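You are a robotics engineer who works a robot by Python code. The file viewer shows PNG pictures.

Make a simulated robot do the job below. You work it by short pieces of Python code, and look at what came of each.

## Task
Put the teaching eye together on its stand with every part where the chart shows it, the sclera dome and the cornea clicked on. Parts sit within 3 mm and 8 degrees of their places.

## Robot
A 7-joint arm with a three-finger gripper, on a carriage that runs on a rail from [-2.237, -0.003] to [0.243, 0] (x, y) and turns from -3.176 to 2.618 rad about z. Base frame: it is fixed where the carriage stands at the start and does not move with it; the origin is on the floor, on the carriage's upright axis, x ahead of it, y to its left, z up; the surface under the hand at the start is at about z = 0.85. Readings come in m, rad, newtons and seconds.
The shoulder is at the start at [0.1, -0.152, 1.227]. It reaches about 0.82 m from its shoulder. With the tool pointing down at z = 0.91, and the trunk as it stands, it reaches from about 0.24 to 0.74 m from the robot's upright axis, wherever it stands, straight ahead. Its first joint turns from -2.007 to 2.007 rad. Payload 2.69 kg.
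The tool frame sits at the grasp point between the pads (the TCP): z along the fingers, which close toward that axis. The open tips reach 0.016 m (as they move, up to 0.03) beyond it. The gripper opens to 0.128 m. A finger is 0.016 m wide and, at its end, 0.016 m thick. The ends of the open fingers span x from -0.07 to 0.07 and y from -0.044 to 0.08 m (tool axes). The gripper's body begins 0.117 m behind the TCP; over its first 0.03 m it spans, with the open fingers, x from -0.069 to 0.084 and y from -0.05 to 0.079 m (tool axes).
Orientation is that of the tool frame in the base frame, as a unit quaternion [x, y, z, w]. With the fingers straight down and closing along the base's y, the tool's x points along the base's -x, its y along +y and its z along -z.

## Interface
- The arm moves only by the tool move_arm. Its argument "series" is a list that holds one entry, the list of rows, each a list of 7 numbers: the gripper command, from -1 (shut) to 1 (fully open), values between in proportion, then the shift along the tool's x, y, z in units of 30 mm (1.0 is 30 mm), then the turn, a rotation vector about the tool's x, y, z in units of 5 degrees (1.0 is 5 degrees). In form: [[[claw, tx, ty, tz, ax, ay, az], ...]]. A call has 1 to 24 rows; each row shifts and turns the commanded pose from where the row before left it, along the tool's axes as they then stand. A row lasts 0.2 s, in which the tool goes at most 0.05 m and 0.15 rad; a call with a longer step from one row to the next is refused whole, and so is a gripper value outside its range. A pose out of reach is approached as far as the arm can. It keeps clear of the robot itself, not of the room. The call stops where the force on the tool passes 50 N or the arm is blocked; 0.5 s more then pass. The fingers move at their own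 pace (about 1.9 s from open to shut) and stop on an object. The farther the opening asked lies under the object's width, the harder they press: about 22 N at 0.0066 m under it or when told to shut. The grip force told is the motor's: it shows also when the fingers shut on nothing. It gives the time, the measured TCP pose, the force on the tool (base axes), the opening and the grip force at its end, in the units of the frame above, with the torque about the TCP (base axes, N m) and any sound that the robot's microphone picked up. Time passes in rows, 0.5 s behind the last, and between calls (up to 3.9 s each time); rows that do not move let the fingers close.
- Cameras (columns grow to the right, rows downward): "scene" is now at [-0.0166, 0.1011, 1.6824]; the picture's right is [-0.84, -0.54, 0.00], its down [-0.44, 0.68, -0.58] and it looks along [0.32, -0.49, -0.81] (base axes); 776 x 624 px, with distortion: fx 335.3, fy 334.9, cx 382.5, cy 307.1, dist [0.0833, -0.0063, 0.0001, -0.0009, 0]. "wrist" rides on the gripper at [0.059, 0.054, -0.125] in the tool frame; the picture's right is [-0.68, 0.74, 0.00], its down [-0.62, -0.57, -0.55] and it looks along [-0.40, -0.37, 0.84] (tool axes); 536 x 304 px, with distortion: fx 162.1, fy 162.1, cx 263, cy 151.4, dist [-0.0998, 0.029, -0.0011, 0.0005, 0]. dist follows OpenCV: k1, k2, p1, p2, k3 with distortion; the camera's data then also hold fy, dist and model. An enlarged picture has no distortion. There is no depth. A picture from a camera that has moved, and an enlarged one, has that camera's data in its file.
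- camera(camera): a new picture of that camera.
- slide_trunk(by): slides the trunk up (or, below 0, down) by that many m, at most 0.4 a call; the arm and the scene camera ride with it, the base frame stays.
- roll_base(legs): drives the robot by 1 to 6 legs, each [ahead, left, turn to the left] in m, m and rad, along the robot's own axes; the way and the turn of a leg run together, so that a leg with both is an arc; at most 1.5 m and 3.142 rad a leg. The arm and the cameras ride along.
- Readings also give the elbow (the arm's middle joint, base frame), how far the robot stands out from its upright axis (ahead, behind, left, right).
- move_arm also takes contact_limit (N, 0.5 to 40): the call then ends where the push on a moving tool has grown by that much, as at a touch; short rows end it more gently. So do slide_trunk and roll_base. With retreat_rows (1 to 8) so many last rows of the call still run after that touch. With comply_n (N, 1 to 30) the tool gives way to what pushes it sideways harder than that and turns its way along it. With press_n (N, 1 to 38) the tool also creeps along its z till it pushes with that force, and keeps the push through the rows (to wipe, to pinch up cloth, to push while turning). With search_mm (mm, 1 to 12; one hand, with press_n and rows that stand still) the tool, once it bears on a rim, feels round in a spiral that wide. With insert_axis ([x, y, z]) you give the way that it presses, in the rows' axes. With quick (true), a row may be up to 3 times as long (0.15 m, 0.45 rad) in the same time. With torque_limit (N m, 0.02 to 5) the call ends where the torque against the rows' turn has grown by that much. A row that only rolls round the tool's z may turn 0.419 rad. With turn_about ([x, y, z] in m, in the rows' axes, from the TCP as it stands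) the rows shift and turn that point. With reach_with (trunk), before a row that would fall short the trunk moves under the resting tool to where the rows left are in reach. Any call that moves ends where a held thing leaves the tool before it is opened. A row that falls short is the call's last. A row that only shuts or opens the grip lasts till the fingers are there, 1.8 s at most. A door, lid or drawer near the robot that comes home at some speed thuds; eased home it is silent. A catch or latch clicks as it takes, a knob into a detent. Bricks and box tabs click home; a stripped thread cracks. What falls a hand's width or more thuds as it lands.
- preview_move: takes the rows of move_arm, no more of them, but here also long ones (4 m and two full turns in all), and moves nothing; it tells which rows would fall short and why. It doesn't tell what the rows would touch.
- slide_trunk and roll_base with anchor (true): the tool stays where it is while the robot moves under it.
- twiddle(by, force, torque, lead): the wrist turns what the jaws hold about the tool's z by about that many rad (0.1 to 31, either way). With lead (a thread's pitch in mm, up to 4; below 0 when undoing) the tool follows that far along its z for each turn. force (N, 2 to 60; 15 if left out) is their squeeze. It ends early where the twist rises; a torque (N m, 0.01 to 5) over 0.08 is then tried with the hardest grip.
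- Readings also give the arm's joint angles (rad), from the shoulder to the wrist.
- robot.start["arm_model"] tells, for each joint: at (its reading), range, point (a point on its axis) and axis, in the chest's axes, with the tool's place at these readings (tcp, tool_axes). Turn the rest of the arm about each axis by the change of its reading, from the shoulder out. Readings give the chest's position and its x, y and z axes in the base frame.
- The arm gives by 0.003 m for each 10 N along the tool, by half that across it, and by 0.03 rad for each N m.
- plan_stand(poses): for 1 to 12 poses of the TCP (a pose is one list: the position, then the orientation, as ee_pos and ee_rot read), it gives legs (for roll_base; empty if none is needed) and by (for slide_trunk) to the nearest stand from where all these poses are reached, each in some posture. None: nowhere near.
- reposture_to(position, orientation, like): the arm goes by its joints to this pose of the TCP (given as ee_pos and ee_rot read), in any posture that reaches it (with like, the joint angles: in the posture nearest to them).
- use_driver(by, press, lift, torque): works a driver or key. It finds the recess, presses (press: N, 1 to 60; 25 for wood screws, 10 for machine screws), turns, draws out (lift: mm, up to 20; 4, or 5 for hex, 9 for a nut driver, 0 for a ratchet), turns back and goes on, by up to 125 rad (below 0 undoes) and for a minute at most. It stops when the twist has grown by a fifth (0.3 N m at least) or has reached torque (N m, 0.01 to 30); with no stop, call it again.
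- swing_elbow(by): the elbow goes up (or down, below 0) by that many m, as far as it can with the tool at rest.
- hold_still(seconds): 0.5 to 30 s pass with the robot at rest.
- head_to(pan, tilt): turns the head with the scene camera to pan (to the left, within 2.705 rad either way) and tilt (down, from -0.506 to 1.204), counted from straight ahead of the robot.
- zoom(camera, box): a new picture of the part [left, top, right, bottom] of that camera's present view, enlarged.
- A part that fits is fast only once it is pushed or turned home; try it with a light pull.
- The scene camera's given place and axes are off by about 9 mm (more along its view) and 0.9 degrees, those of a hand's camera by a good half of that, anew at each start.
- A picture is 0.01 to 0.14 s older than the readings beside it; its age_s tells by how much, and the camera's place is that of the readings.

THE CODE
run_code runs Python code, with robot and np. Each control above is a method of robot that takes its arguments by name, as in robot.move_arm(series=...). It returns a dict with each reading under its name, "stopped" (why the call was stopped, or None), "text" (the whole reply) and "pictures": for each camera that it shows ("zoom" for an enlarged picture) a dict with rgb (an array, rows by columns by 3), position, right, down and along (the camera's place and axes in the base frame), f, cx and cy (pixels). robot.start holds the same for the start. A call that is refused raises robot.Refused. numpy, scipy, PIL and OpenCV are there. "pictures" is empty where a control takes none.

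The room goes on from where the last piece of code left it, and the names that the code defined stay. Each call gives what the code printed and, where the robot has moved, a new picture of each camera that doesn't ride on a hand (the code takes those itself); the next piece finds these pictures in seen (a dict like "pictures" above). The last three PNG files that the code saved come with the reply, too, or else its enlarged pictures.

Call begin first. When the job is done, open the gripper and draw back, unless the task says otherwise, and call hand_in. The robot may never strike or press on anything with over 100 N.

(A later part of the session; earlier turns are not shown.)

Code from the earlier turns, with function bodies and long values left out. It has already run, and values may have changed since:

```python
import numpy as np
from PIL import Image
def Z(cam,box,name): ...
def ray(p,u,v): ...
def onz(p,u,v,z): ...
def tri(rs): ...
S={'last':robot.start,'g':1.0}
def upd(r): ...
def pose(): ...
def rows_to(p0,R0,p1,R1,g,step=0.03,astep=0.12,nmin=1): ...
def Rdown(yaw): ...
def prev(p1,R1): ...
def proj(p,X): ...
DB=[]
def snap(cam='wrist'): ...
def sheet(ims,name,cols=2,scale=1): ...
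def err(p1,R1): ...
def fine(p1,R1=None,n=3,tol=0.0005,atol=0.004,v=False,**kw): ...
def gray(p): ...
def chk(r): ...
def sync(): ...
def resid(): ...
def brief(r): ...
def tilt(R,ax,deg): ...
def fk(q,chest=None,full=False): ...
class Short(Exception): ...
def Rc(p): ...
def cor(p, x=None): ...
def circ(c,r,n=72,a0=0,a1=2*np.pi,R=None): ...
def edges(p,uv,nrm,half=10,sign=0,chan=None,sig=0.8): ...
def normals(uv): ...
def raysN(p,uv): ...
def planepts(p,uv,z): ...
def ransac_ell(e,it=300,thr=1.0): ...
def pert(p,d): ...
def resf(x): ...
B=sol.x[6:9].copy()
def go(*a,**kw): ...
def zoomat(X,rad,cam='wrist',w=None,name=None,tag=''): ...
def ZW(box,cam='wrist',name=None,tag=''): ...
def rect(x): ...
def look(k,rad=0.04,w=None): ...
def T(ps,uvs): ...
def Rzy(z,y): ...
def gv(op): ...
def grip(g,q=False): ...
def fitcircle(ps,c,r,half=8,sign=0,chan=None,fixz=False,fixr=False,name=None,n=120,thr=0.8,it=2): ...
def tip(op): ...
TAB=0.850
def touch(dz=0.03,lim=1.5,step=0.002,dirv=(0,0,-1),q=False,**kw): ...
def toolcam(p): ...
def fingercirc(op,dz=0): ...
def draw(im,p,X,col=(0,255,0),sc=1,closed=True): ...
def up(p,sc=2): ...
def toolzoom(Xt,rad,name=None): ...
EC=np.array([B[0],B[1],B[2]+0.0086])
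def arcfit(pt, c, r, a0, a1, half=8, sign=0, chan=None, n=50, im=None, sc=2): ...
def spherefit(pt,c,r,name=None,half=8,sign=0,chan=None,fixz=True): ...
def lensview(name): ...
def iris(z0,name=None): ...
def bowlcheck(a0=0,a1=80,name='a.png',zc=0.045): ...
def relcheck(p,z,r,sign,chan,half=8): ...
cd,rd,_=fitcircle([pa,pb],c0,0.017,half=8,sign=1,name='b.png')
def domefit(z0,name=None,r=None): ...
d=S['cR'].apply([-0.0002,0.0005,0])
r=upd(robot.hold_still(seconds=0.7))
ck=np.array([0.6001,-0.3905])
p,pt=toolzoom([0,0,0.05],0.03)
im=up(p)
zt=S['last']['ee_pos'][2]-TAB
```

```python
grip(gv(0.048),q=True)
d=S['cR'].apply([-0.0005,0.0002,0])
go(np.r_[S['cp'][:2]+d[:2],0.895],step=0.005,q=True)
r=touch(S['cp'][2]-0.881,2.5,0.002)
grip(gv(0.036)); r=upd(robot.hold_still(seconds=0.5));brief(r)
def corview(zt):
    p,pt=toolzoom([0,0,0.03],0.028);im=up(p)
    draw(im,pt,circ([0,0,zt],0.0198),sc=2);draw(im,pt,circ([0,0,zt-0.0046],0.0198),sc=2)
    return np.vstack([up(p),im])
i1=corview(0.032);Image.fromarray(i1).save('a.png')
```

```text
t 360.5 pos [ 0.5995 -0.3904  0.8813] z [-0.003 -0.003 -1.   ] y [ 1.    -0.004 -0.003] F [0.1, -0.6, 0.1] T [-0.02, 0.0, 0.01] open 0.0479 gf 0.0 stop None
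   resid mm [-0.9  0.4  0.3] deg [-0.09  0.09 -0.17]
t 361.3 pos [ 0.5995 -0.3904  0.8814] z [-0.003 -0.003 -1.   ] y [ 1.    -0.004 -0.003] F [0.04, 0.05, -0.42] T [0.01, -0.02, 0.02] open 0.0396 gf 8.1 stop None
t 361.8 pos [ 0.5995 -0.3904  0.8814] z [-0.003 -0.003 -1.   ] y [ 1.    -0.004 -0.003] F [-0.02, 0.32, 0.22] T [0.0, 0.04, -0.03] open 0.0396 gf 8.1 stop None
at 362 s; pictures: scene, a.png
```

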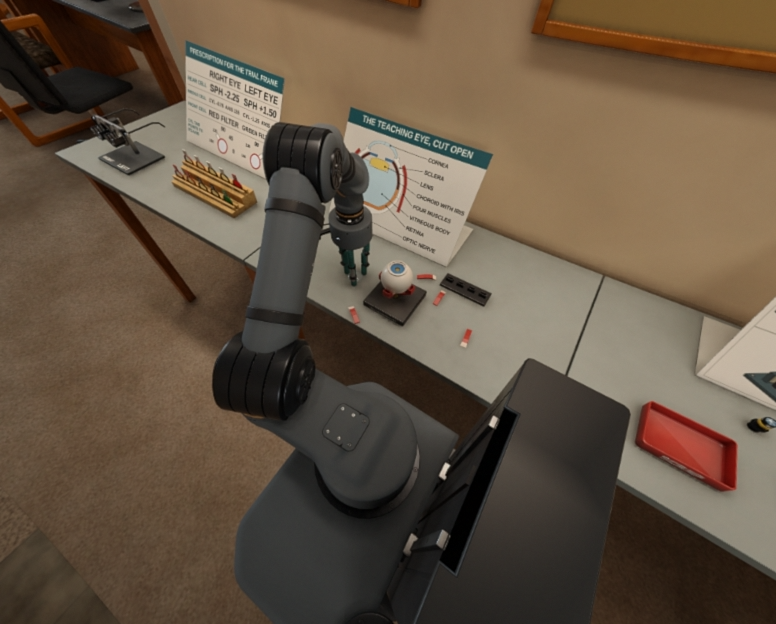

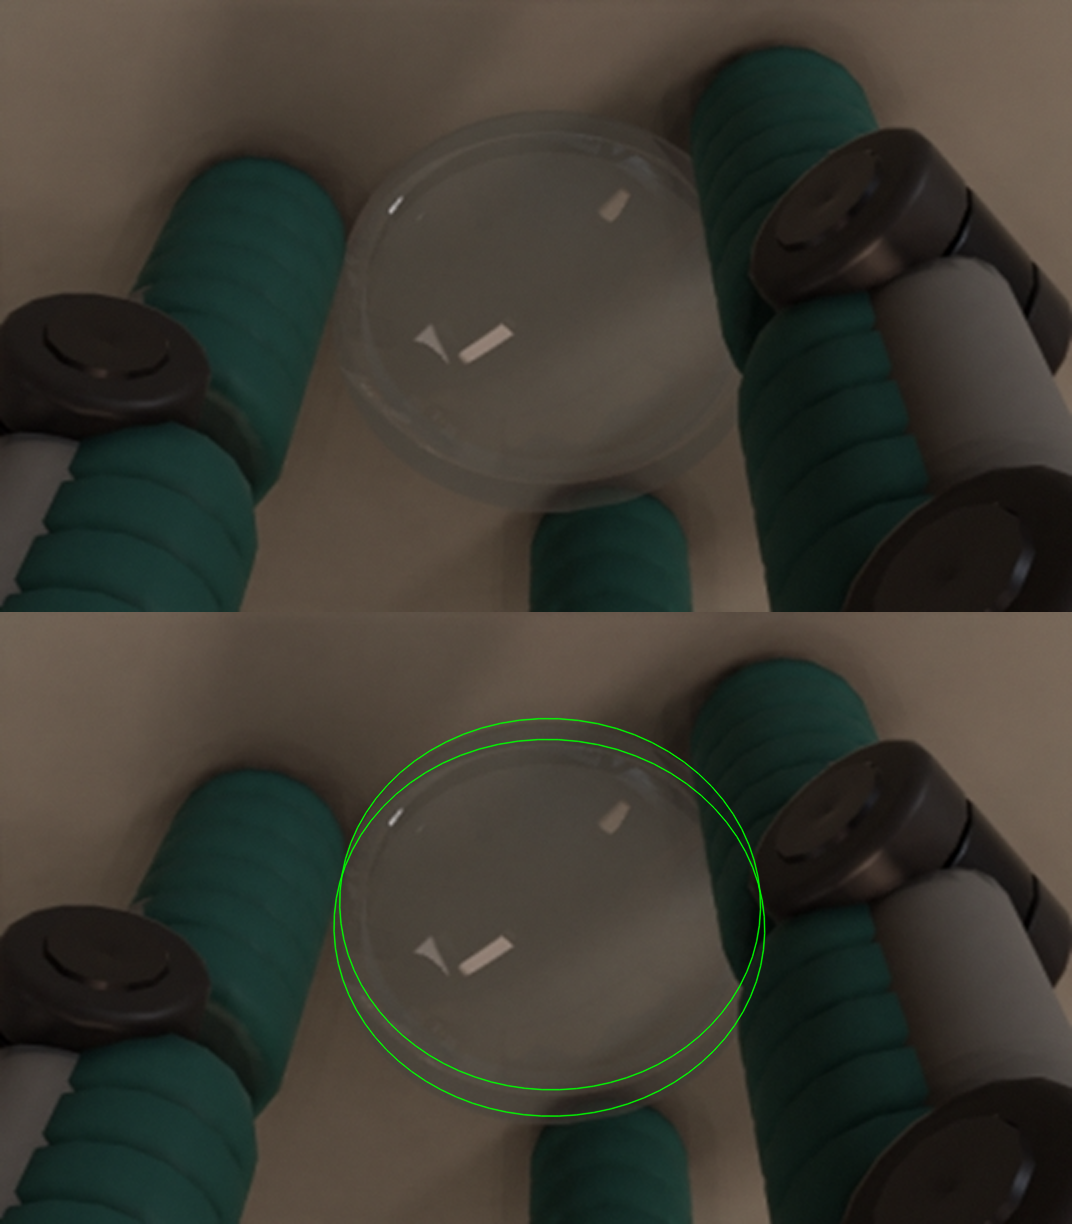

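```python
go(S['cp']+[0,0,0.015],step=0.004,tail=2)
i1=corview(0.031)
go(np.r_[S['cp'][:2],1.05],step=0.012,q=True)
go([B[0],B[1],1.05],Rdown(0),step=0.015,q=True,tail=1)
go([B[0],B[1],1.018],Rdown(0),step=0.005,tail=2)
def ringview():
    p,pt=toolzoom([0,0,0.04],0.035);im=up(p)
    z=S['last']['ee_pos'][2]-EC[2]
    x=arcfit(pt,[0,0,z-0.0300],0.0168,0,360,half=8,sign=1,chan=[1,0,-0.7],im=im,n=90)
    draw(im,pt,circ([0,0,z-0.0335],0.0232),(255,0,0),sc=2);draw(im,pt,circ([0,0,z-0.0335],0.0205),(255,0,0),sc=2)
    return np.vstack([up(p),im])
i2=ringview();sheet([i1,i2],'a.png',scale=0.8)
```

```text
t 363.1 pos [ 0.6005 -0.3885  0.8958] z [-0.003 -0.003 -1.   ] y [ 1.    -0.004 -0.003] F [-0.5, -0.27, 0.22] T [0.01, 0.01, 0.03] open 0.0392 gf 8.4 stop None
   resid mm [ 0.1  2.3 -0.2] deg [-0.09  0.09 -0.17]
t 370.4 pos [ 0.4631 -0.3834  1.0182] z [ 0.004  0.001 -1.   ] y [1.    0.008 0.004] F [0.07, -0.03, -0.3] T [0.05, 0.0, 0.01] open 0.0392 gf 8.6 stop None
   resid mm [-0.5 -0.2  0.2] deg [ 0.08 -0.24  0.49]
arc centre mm [ 0.36 -0.08] med res 0.26
at 370 s; pictures: scene, a.png
```

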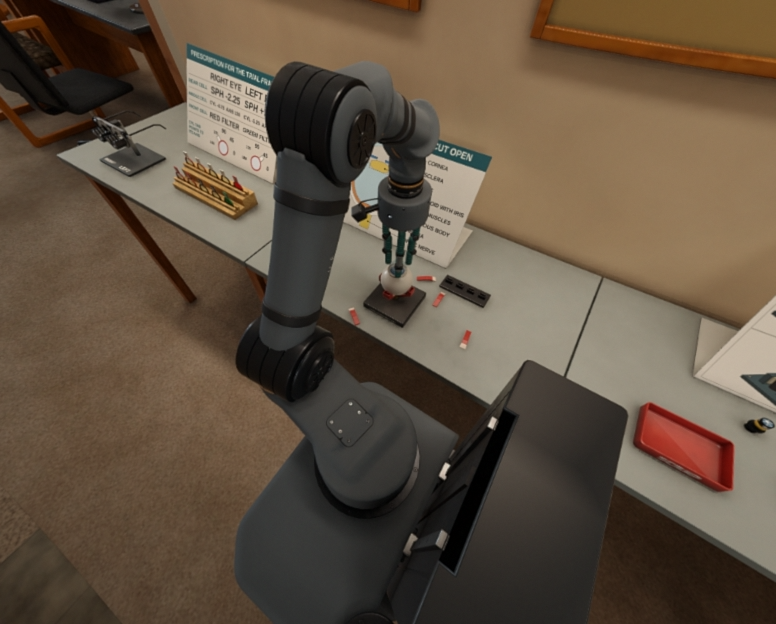

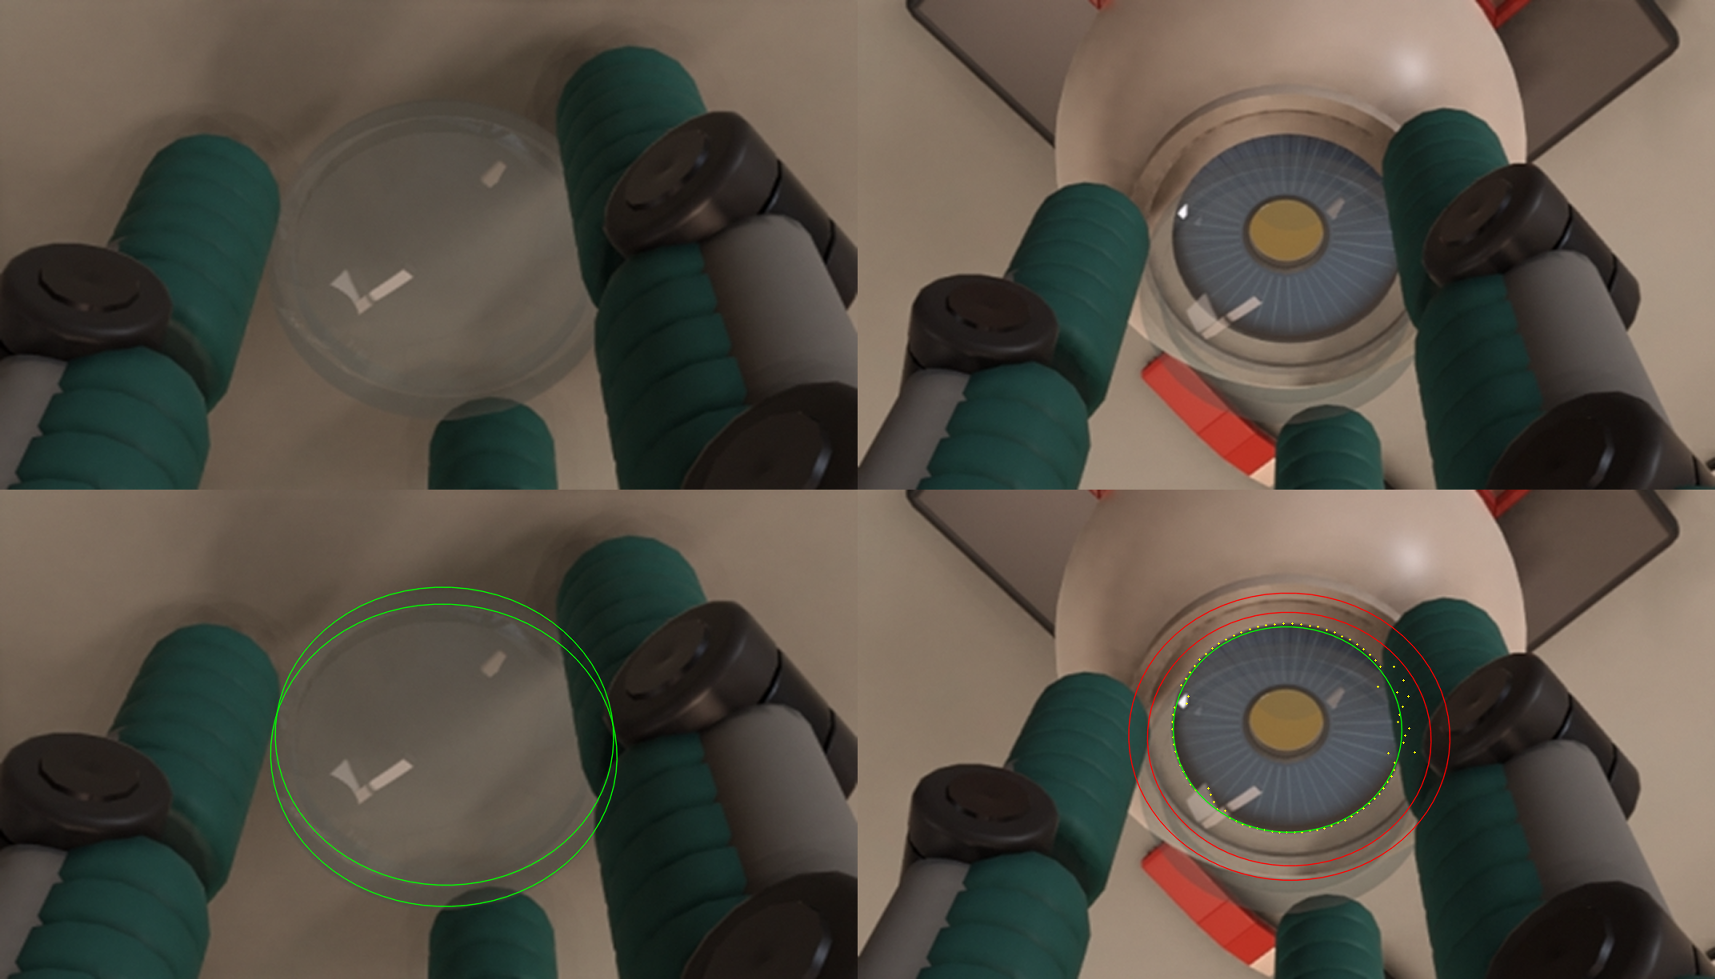

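```python
d=S['cR'].apply([0.0003,0.0001,0])
go(np.r_[S['cp'][:2]+d[:2],1.014],step=0.002,q=True)
r=touch(0.010,2.0,0.001)
r=upd(robot.hold_still(seconds=0.7));brief(r)
i2=ringview();Image.fromarray(i2).save('a.png');s1=zoomat(EC+[0,0,0.03],0.04,'scene',name='b.png')
```

```text
t 373.3 pos [ 0.4628 -0.3839  1.0093] z [ 0.004  0.001 -1.   ] y [1.    0.008 0.004] F [-0.4, 1.0, -0.5] T [-0.01, -0.01, 0.04] open 0.0392 gf 8.5 stop stopped in row 7: the force on the tool changed by as much as was asked; the commanded pose now lies on the row's line, as far along as the tool got
   | stopped in row 7: the force on the tool changed by as much as was asked; the commanded pose now lies on the row's line, as far along as the tool got
   resid mm [-0.5 -0.8  5.5] deg [ 0.01 -0.14  0.27]
   (synced)
t 374.0 pos [ 0.4628 -0.3839  1.0093] z [ 0.004  0.001 -1.   ] y [1.    0.008 0.004] F [-0.24, -0.25, 0.13] T [-0.04, 0.0, 0.02] open 0.0392 gf 8.6 stop None
arc centre mm [ 0.12 -0.18] med res 0.16
at 374 s; pictures: scene, a.png, b.png
```

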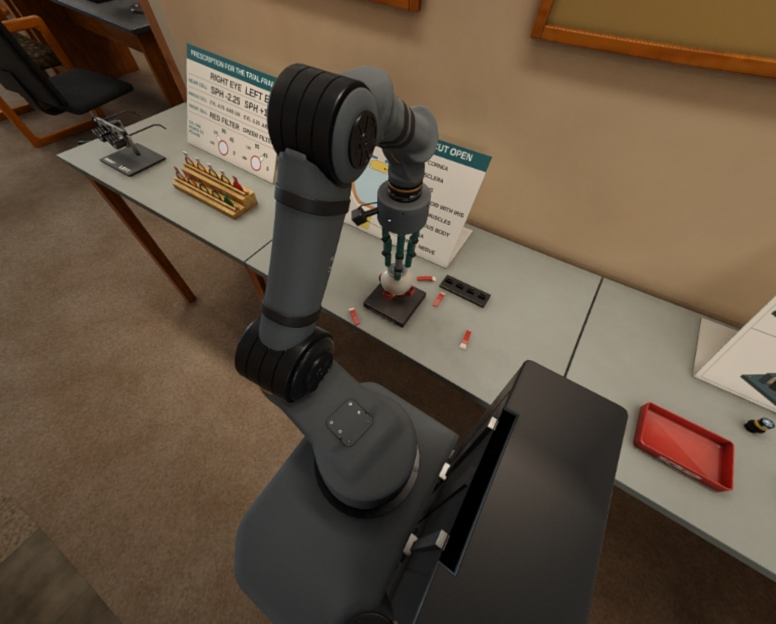

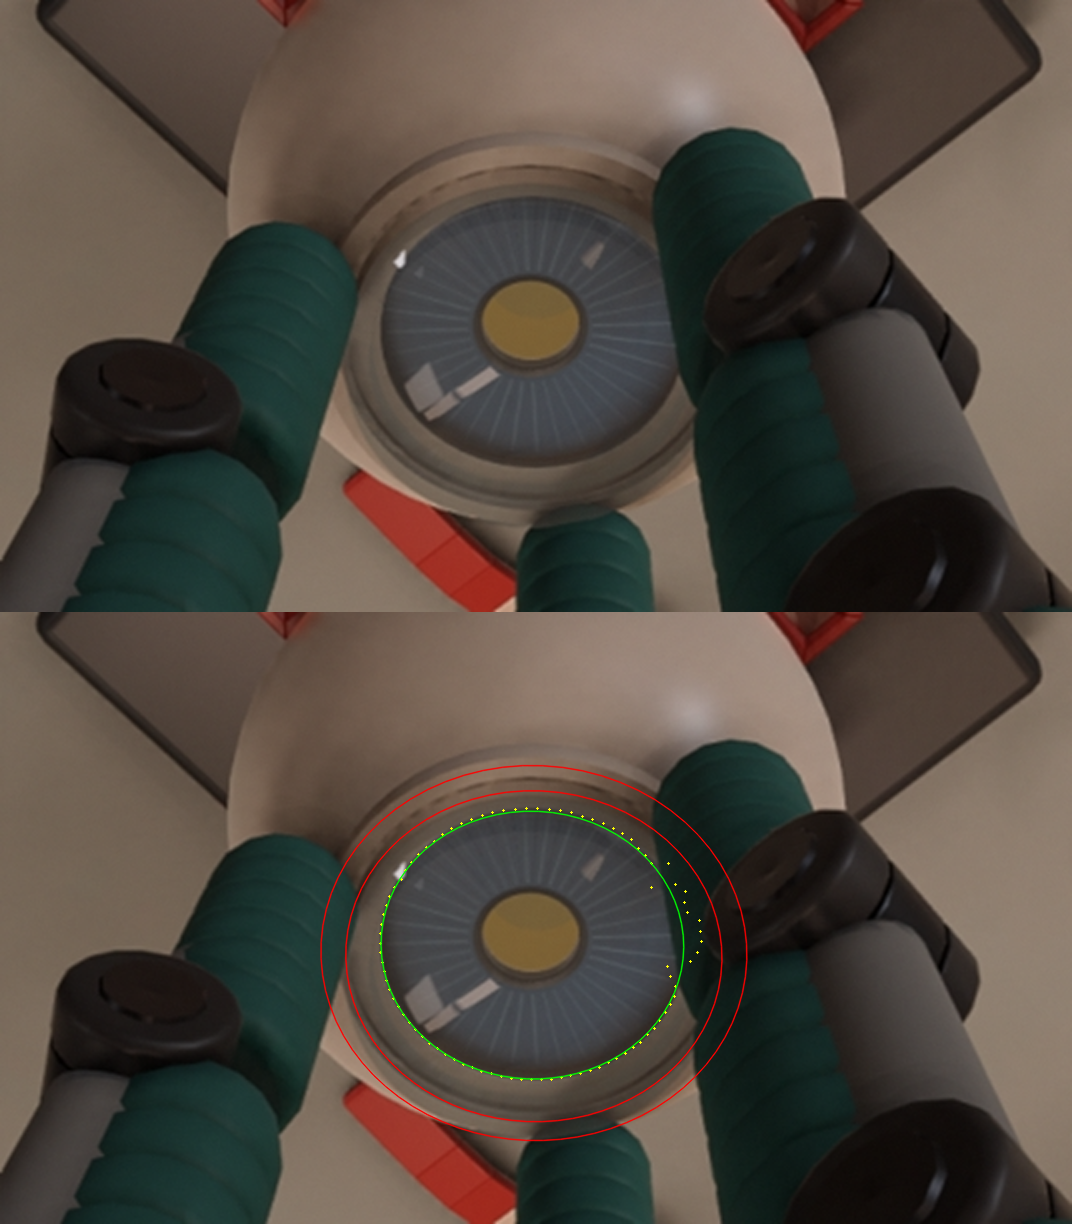

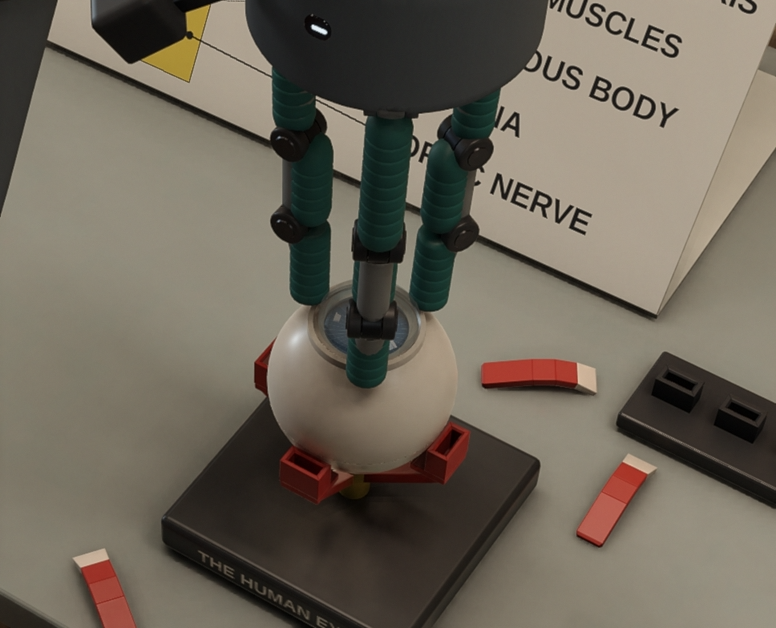

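```python
p,pt=toolzoom([0,0,0.031],0.02)
def enh(im,lo=1,hi=99.5):
    a,b=np.percentile(im,[lo,hi]);return np.clip((im.astype(float)-a)/(b-a)*255,0,255).astype(np.uint8)
Image.fromarray(enh(up(p,3))).save('a.png')
dv=[cor(q) for q in DB if q['cam']=='wrist' and abs(q['tcp'][0]-0.133)<0.01]
print([q['tcp'] for q in dv])
q=dv[2];Image.fromarray(enh(up(q,4)[350:1050,650:1550])).save('b.png')
im=enh(up(q,4));c3=np.array(q['tcp'])
cq,_,_=fitcircle([q],cd,0.0168,half=8,sign=1,fixr=True,fixz=True)
draw(im,q,circ(np.r_[cq[:2],0.85+0.0086+0.0335],0.0232),(255,0,0),sc=4);draw(im,q,circ(np.r_[cq[:2],0.85+0.0086+0.0335],0.0205),(255,0,0),sc=4);draw(im,q,circ(np.r_[cq[:2],0.85+0.0086+0.0314],0.0205),(0,255,0),sc=4)
Image.fromarray(im[350:1050,650:1550]).save('c.png')
```

```text
[array([ 0.1346, -0.3301,  0.9985]), array([ 0.1342, -0.3301,  0.9983]), array([ 0.1316, -0.3125,  0.9315]), array([ 0.1323, -0.3138,  0.8806]), array([ 0.1319, -0.3139,  0.895 ])]
c [ 0.1325 -0.3125  0.8904] r 0.0168 rms 0.25 [120]
at 374 s; pictures: a.png, b.png, c.png
```

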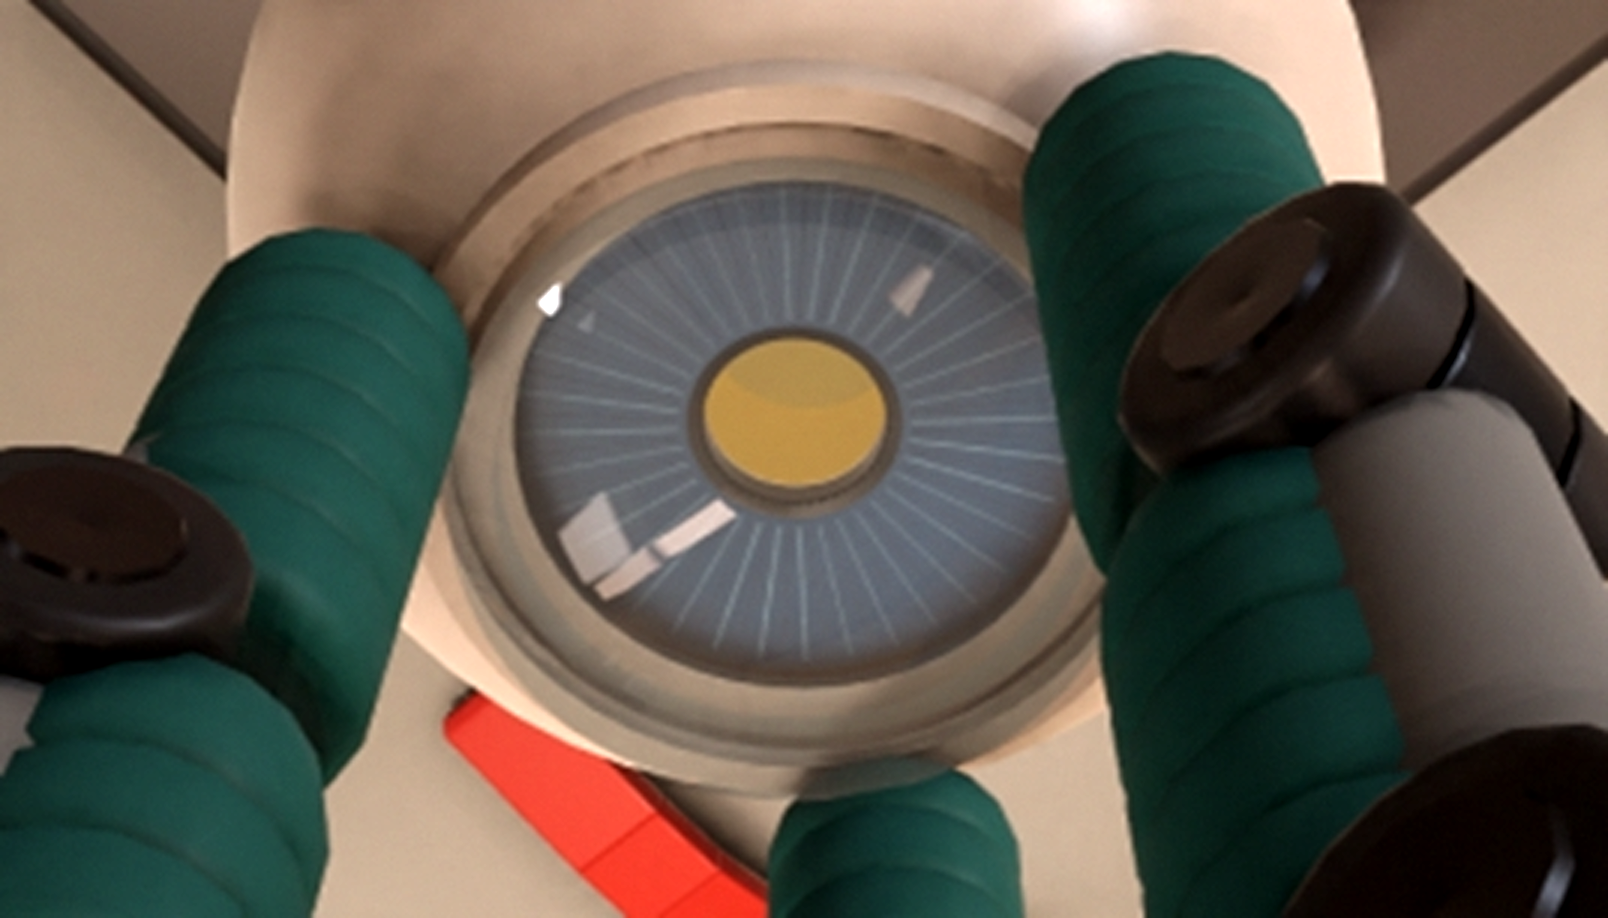

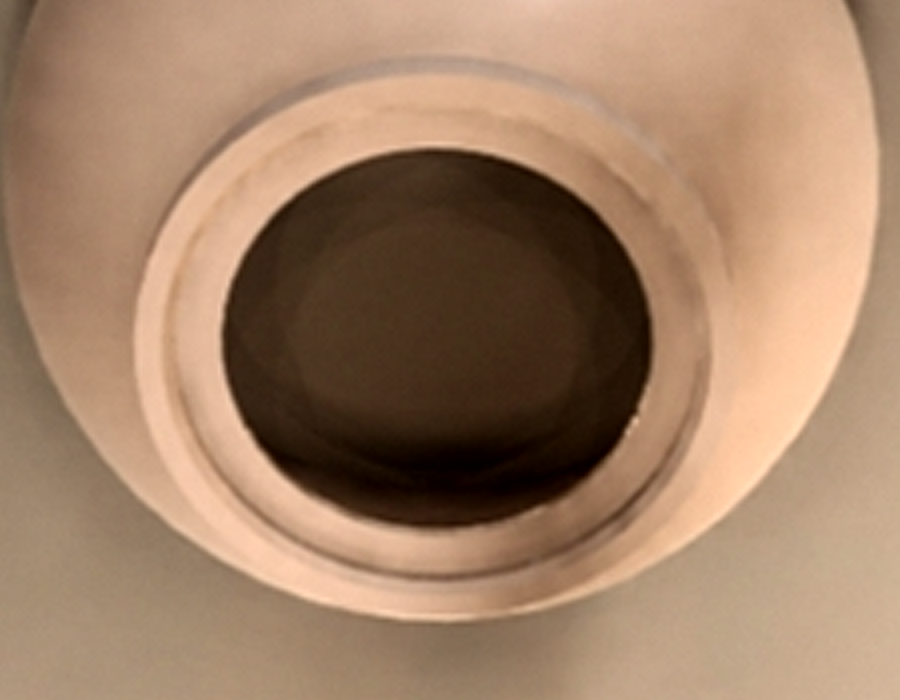

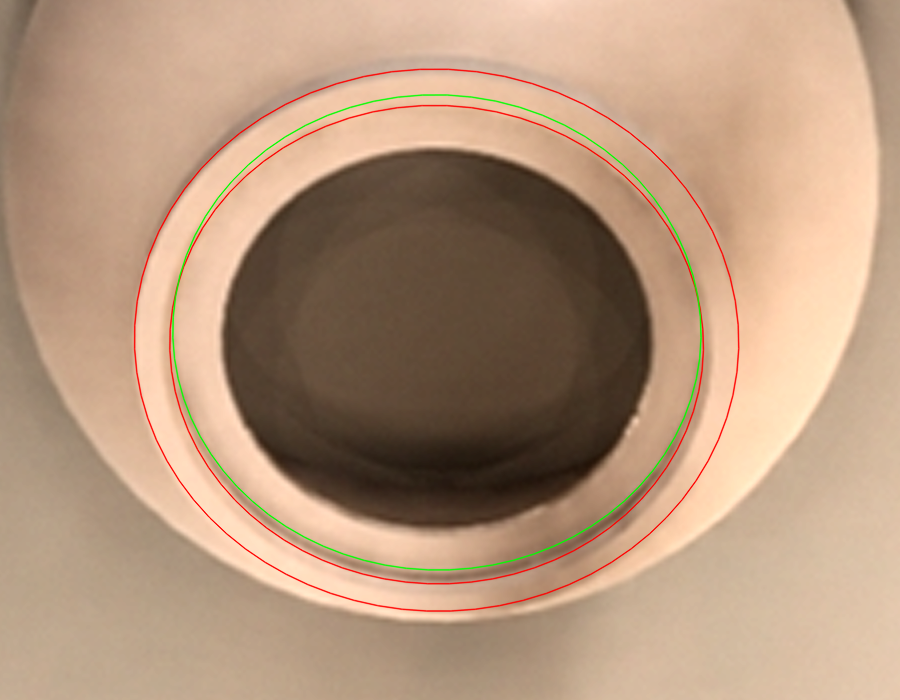

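```python
def ringview(zc=0.031):
    p,pt=toolzoom([0,0,zc],0.025);im=enh(up(p,2));im0=im.copy()
    z=S['last']['ee_pos'][2]-EC[2]
    x=arcfit(pt,[0,0,z-0.0318],0.0168,-130,70,half=8,sign=1,chan=[1,0,-0.7],im=im,n=90)
    draw(im,pt,circ([x[0],x[1],z-0.0335],0.0232),(255,0,0),sc=2);draw(im,pt,circ([x[0],x[1],z-0.0335],0.0205),(255,0,0),sc=2)
    draw(im,pt,circ([-0.0002,-0.0002,0.0308],0.0198),(0,0,255),sc=2)
    Image.fromarray(np.vstack([im0,im])).save('a.png');return x
x=ringview()
d=S['cR'].apply([0.0009,0.0007,0])
go(np.r_[S['cp'][:2]+d[:2],1.013],step=0.002,tail=1)
x=ringview()
```

```text
arc centre mm [0.72 0.7 ] med res 0.02
t 374.7 pos [ 0.4632 -0.3824  1.0121] z [ 0.004  0.001 -1.   ] y [1.    0.008 0.004] F [0.9, -0.4, 0.6] T [-0.03, -0.03, 0.01] open 0.0392 gf 8.3 stop None
   resid mm [-0.8 -0.2 -0.9] deg [ 0.01 -0.14  0.27]
arc centre mm [-0.01  0.09] med res 0.02
at 375 s; pictures: scene, a.png
```

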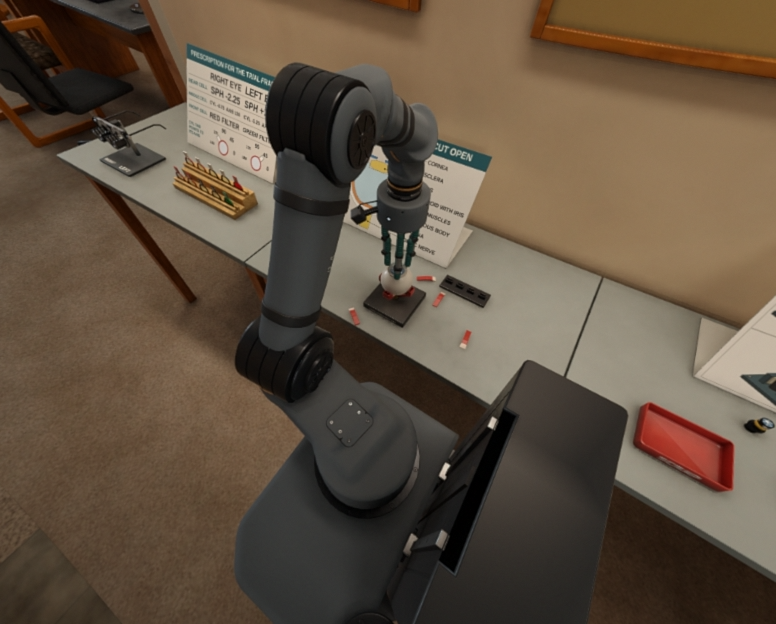

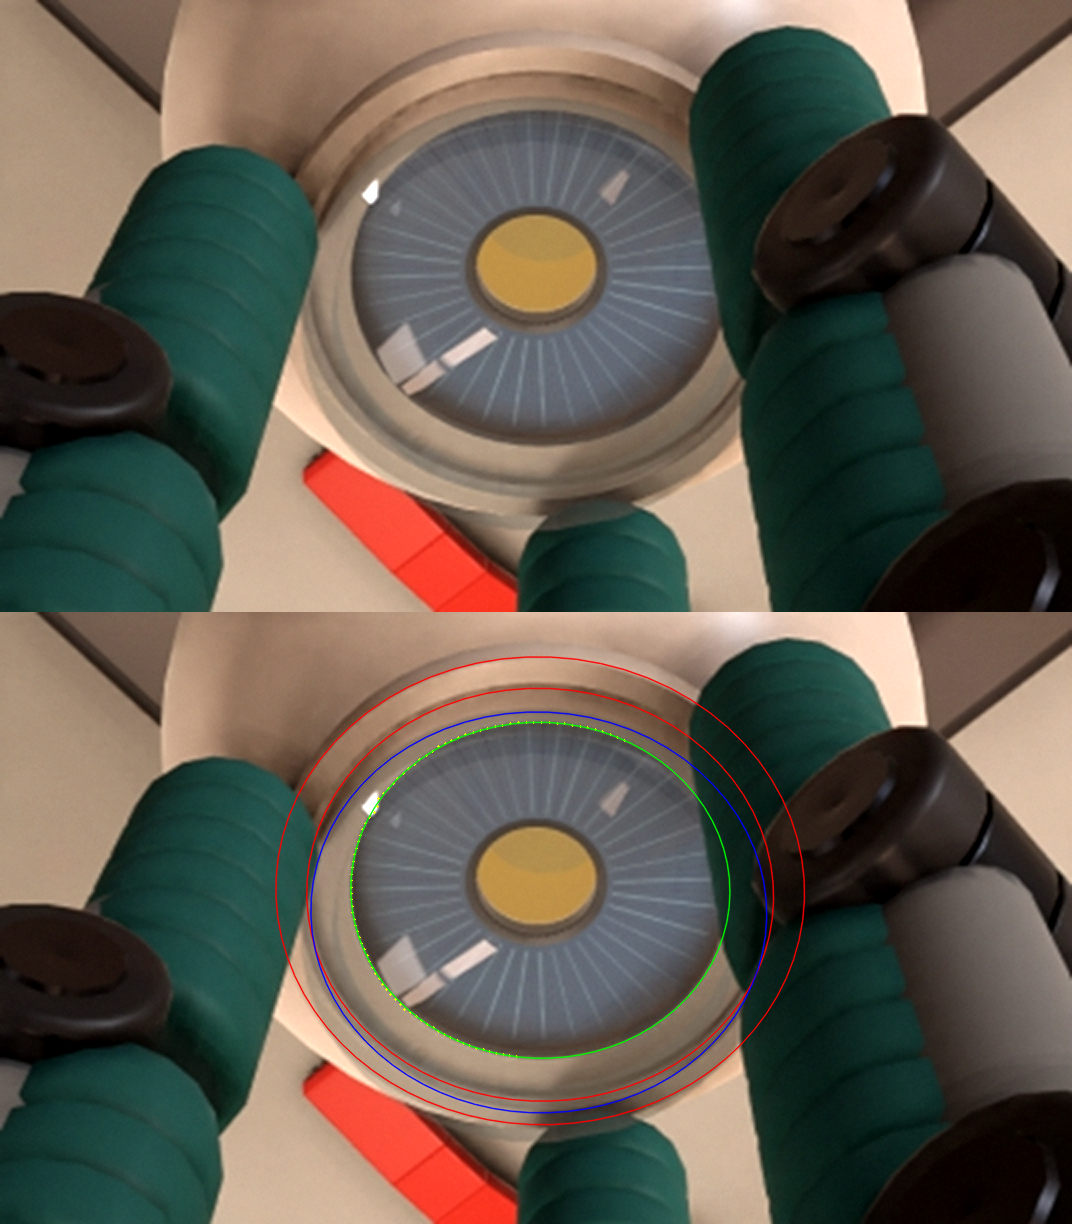

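```python
r=touch(0.008,3.0,0.0007)
r=upd(robot.hold_still(seconds=0.7));brief(r)
x=ringview()
```

```text
t 376.9 pos [ 0.4626 -0.3824  1.0096] z [ 0.004  0.001 -1.   ] y [1.    0.008 0.004] F [1.1, 0.7, 1.4] T [-0.01, 0.04, 0.01] open 0.0392 gf 8.8 stop stopped in row 9: the force on the tool changed by as much as was asked; the commanded pose now lies on the row's line, as far along as the tool got
   | stopped in row 9: the force on the tool changed by as much as was asked; the commanded pose now lies on the row's line, as far along as the tool got
   resid mm [-1.2 -0.1  4.8] deg [ 0.   -0.1   0.21]
   (synced)
t 377.6 pos [ 0.4626 -0.3824  1.0096] z [ 0.004  0.001 -1.   ] y [1.    0.008 0.004] F [0.26, 0.21, -0.1] T [-0.03, 0.01, -0.01] open 0.0392 gf 8.6 stop None
arc centre mm [-0.42 -0.02] med res 0.04
at 378 s; pictures: scene, a.png
```

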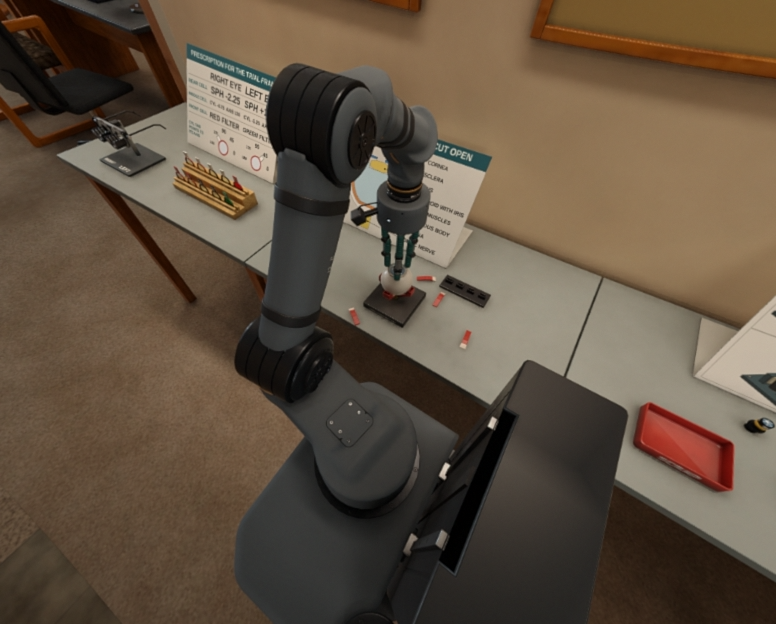

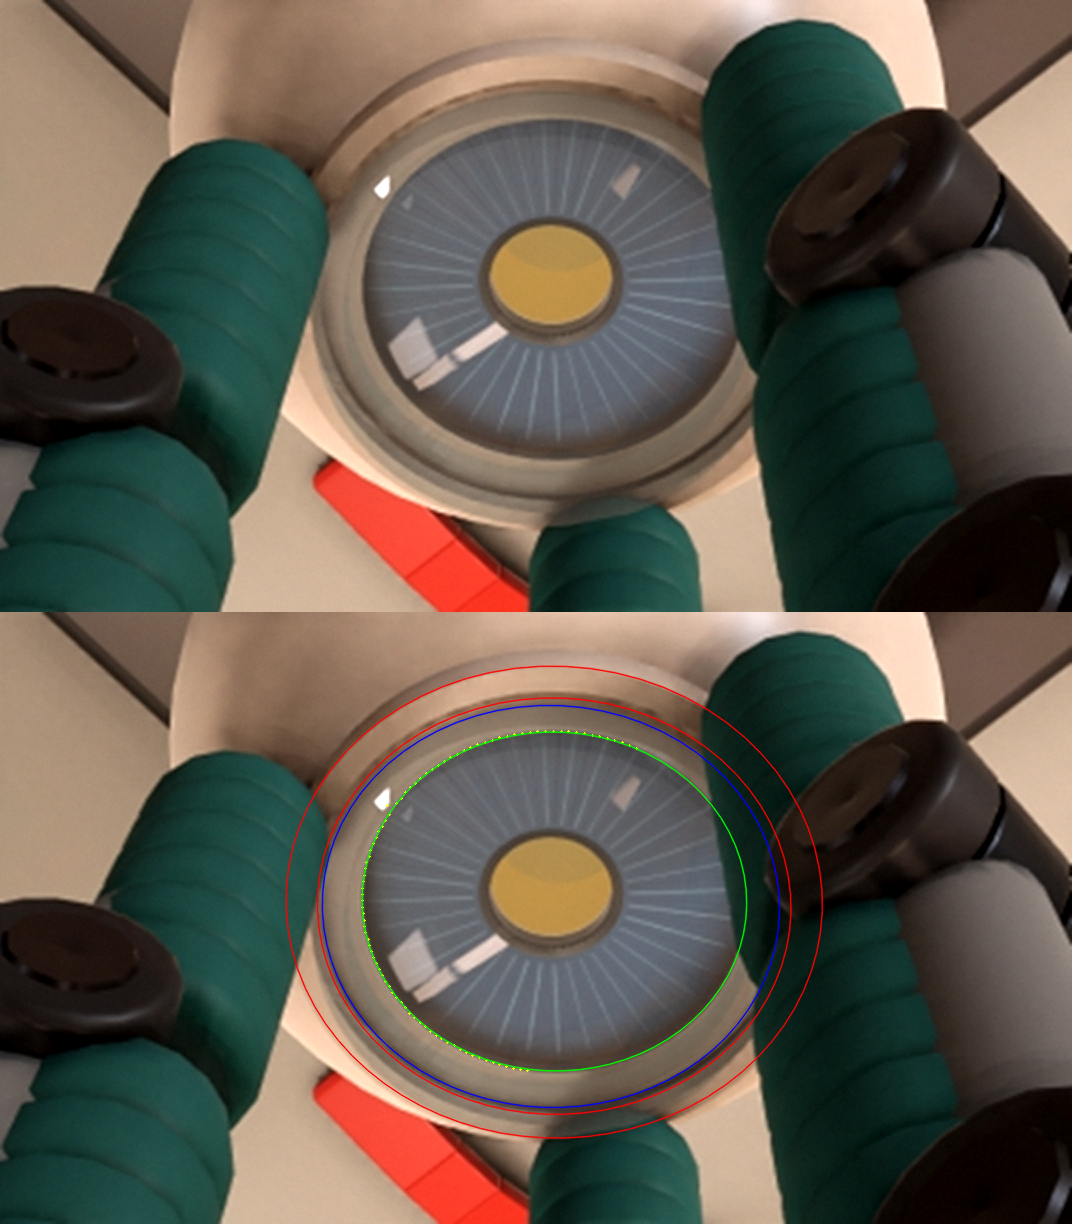

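```python
r=grip(gv(0.052)); r=upd(robot.hold_still(seconds=0.7));brief(r)
x=ringview()
go(np.r_[S['cp'][:2],1.04],step=0.006,tail=1)
p=zoomat(EC+[0,0,0.035],0.03);Image.fromarray(enh(up(p,2))).save('b.png');s1=zoomat(EC+[0,0,0.03],0.04,'scene',name='c.png')
```

```text
t 378.4 pos [ 0.4627 -0.3824  1.0096] z [ 0.004  0.001 -1.   ] y [1.    0.008 0.004] F [0.13, -0.02, 0.04] T [-0.01, 0.0, 0.01] open 0.0521 gf 0.2 stop None
t 379.1 pos [ 0.4627 -0.3824  1.0096] z [ 0.004  0.001 -1.   ] y [1.    0.008 0.004] F [0.15, 0.07, 0.05] T [-0.01, -0.03, -0.01] open 0.0521 gf 0.0 stop None
arc centre mm [-0.41 -0.01] med res 0.02
t 380.8 pos [ 0.4641 -0.3833  1.0406] z [ 0.004  0.001 -1.   ] y [1.    0.008 0.004] F [-0.6, -0.2, -0.1] T [0.01, 0.02, -0.01] open 0.0521 gf 0.0 stop None
   resid mm [ 0.3 -1.   0.6] deg [ 0.   -0.1   0.21]
at 381 s; pictures: scene, a.png, b.png, c.png
```

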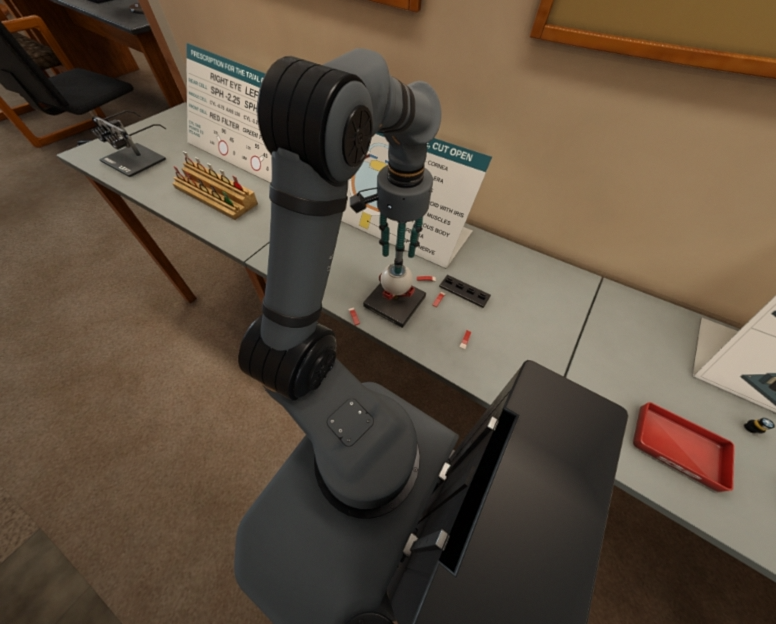

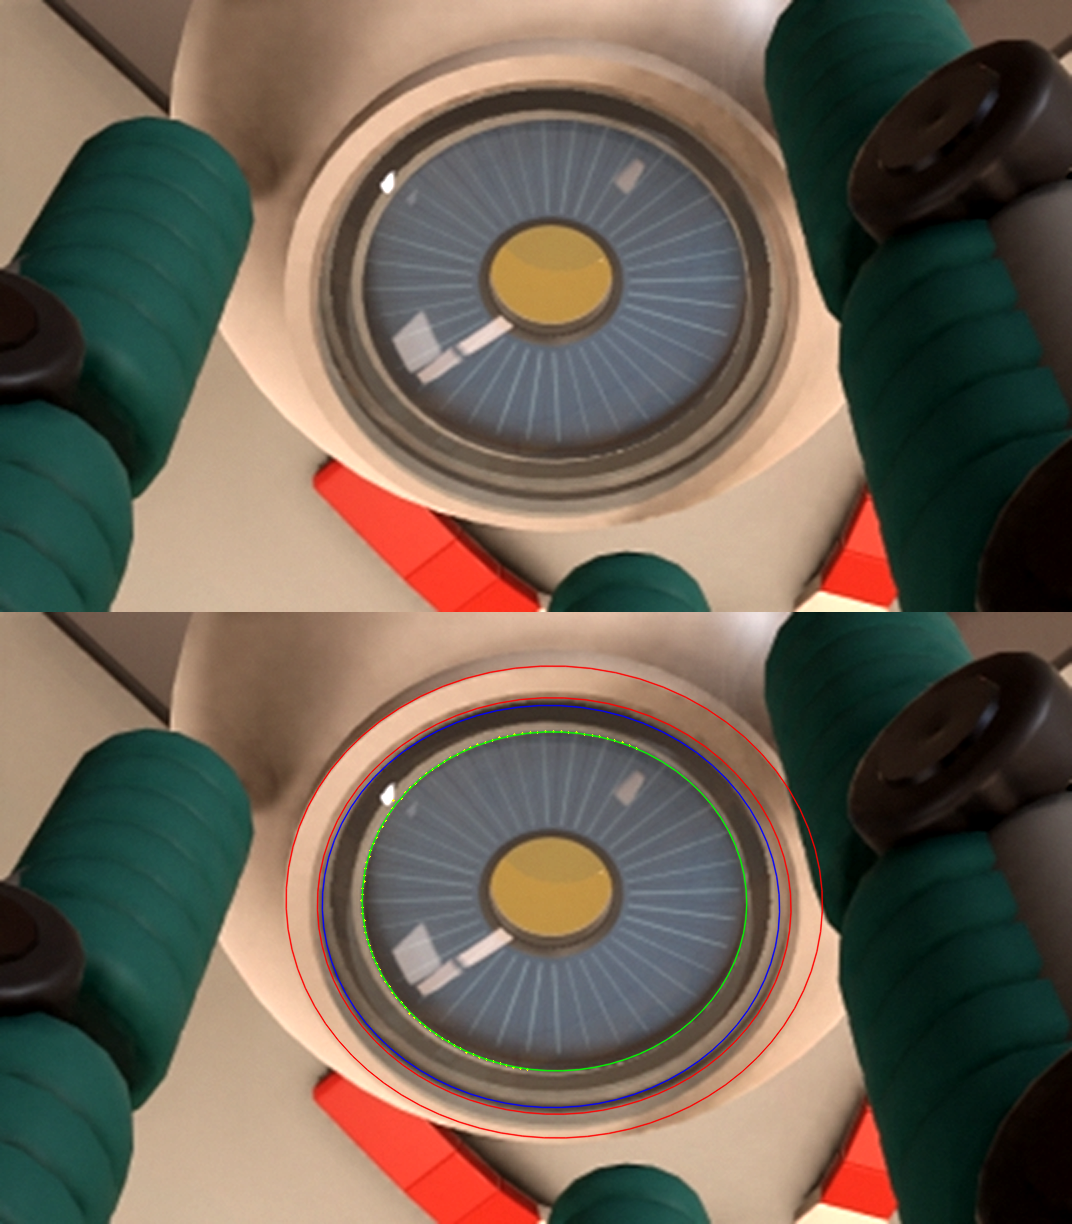

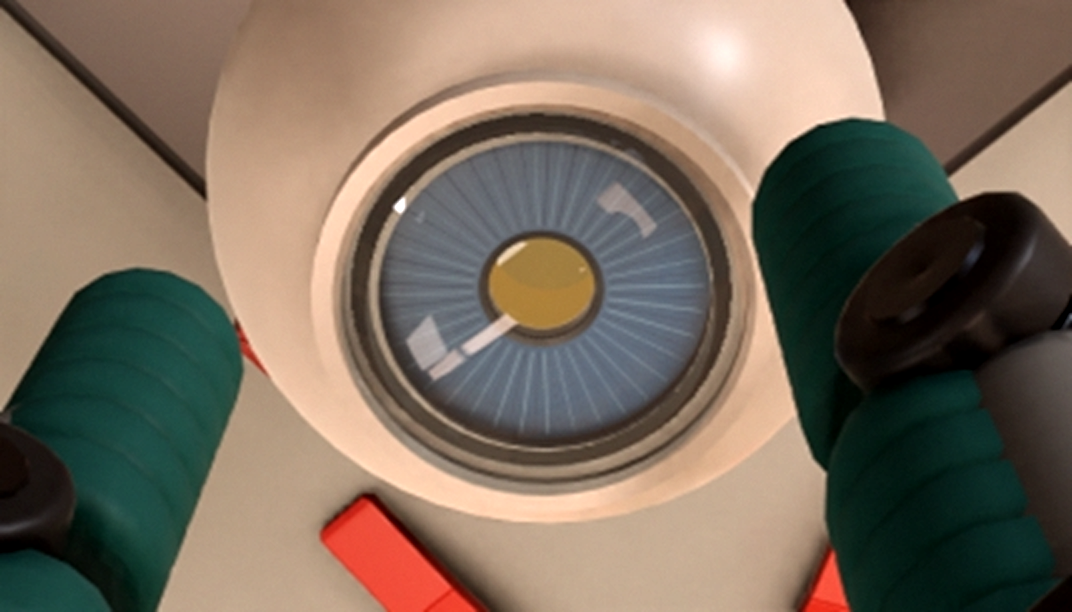

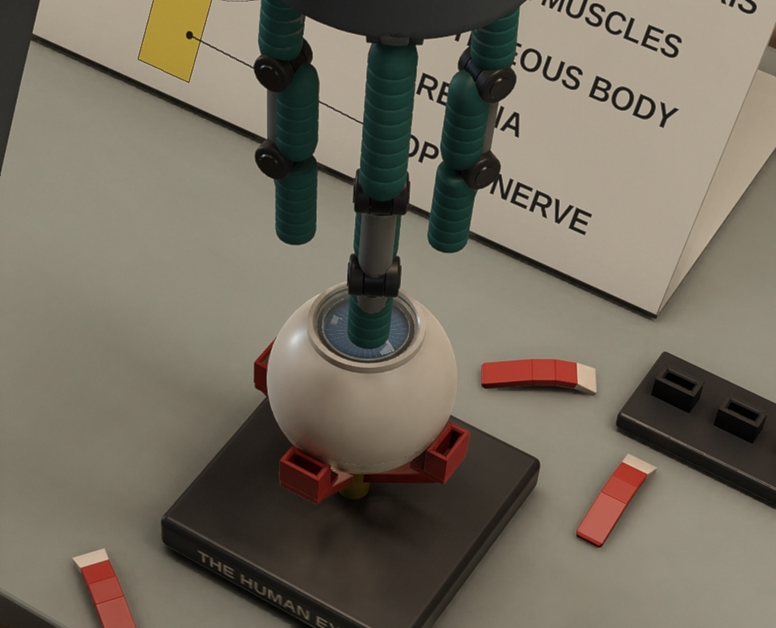

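```python
grip(gv(0.008),q=True)
go([B[0],B[1],1.024],Rdown(0),step=0.004,tail=1)
r=touch(0.013,5.0,0.0007)
r=upd(robot.hold_still(seconds=0.7));brief(r)
s1=zoomat(EC+[0,0,0.03],0.04,'scene',name='c.png')
```

```text
t 383.3 pos [ 0.4632 -0.3829  1.0232] z [ 0.001  0.001 -1.   ] y [ 1.    -0.003  0.001] F [0.0, -0.1, 0.0] T [0.01, 0.01, -0.01] open 0.0089 gf 0.1 stop None
   resid mm [-0.4  0.3 -0.8] deg [ 0.08 -0.08 -0.16]
t 386.4 pos [ 0.4626 -0.3845  1.0177] z [ 0.003  0.003 -1.   ] y [ 1.    -0.003  0.003] F [0.4, 0.5, 0.0] T [0.02, 0.0, 0.0] open 0.0089 gf 0.0 stop stopped in row 13: the force on the tool changed by as much as was asked; the commanded pose now lies on the row's line, as far along as the tool got
   | heard: snap
   | stopped in row 13: the force on the tool changed by as much as was asked; the commanded pose now lies on the row's line, as far along as the tool got
   resid mm [-0.9 -1.4  6.9] deg [ 0.14 -0.14 -0.12]
   (synced)
t 387.1 pos [ 0.4626 -0.3845  1.0177] z [ 0.003  0.003 -1.   ] y [ 1.    -0.003  0.003] F [-0.13, -0.05, 0.48] T [-0.02, -0.01, -0.03] open 0.0089 gf 0.1 stop None
at 387 s; pictures: scene, c.png
```

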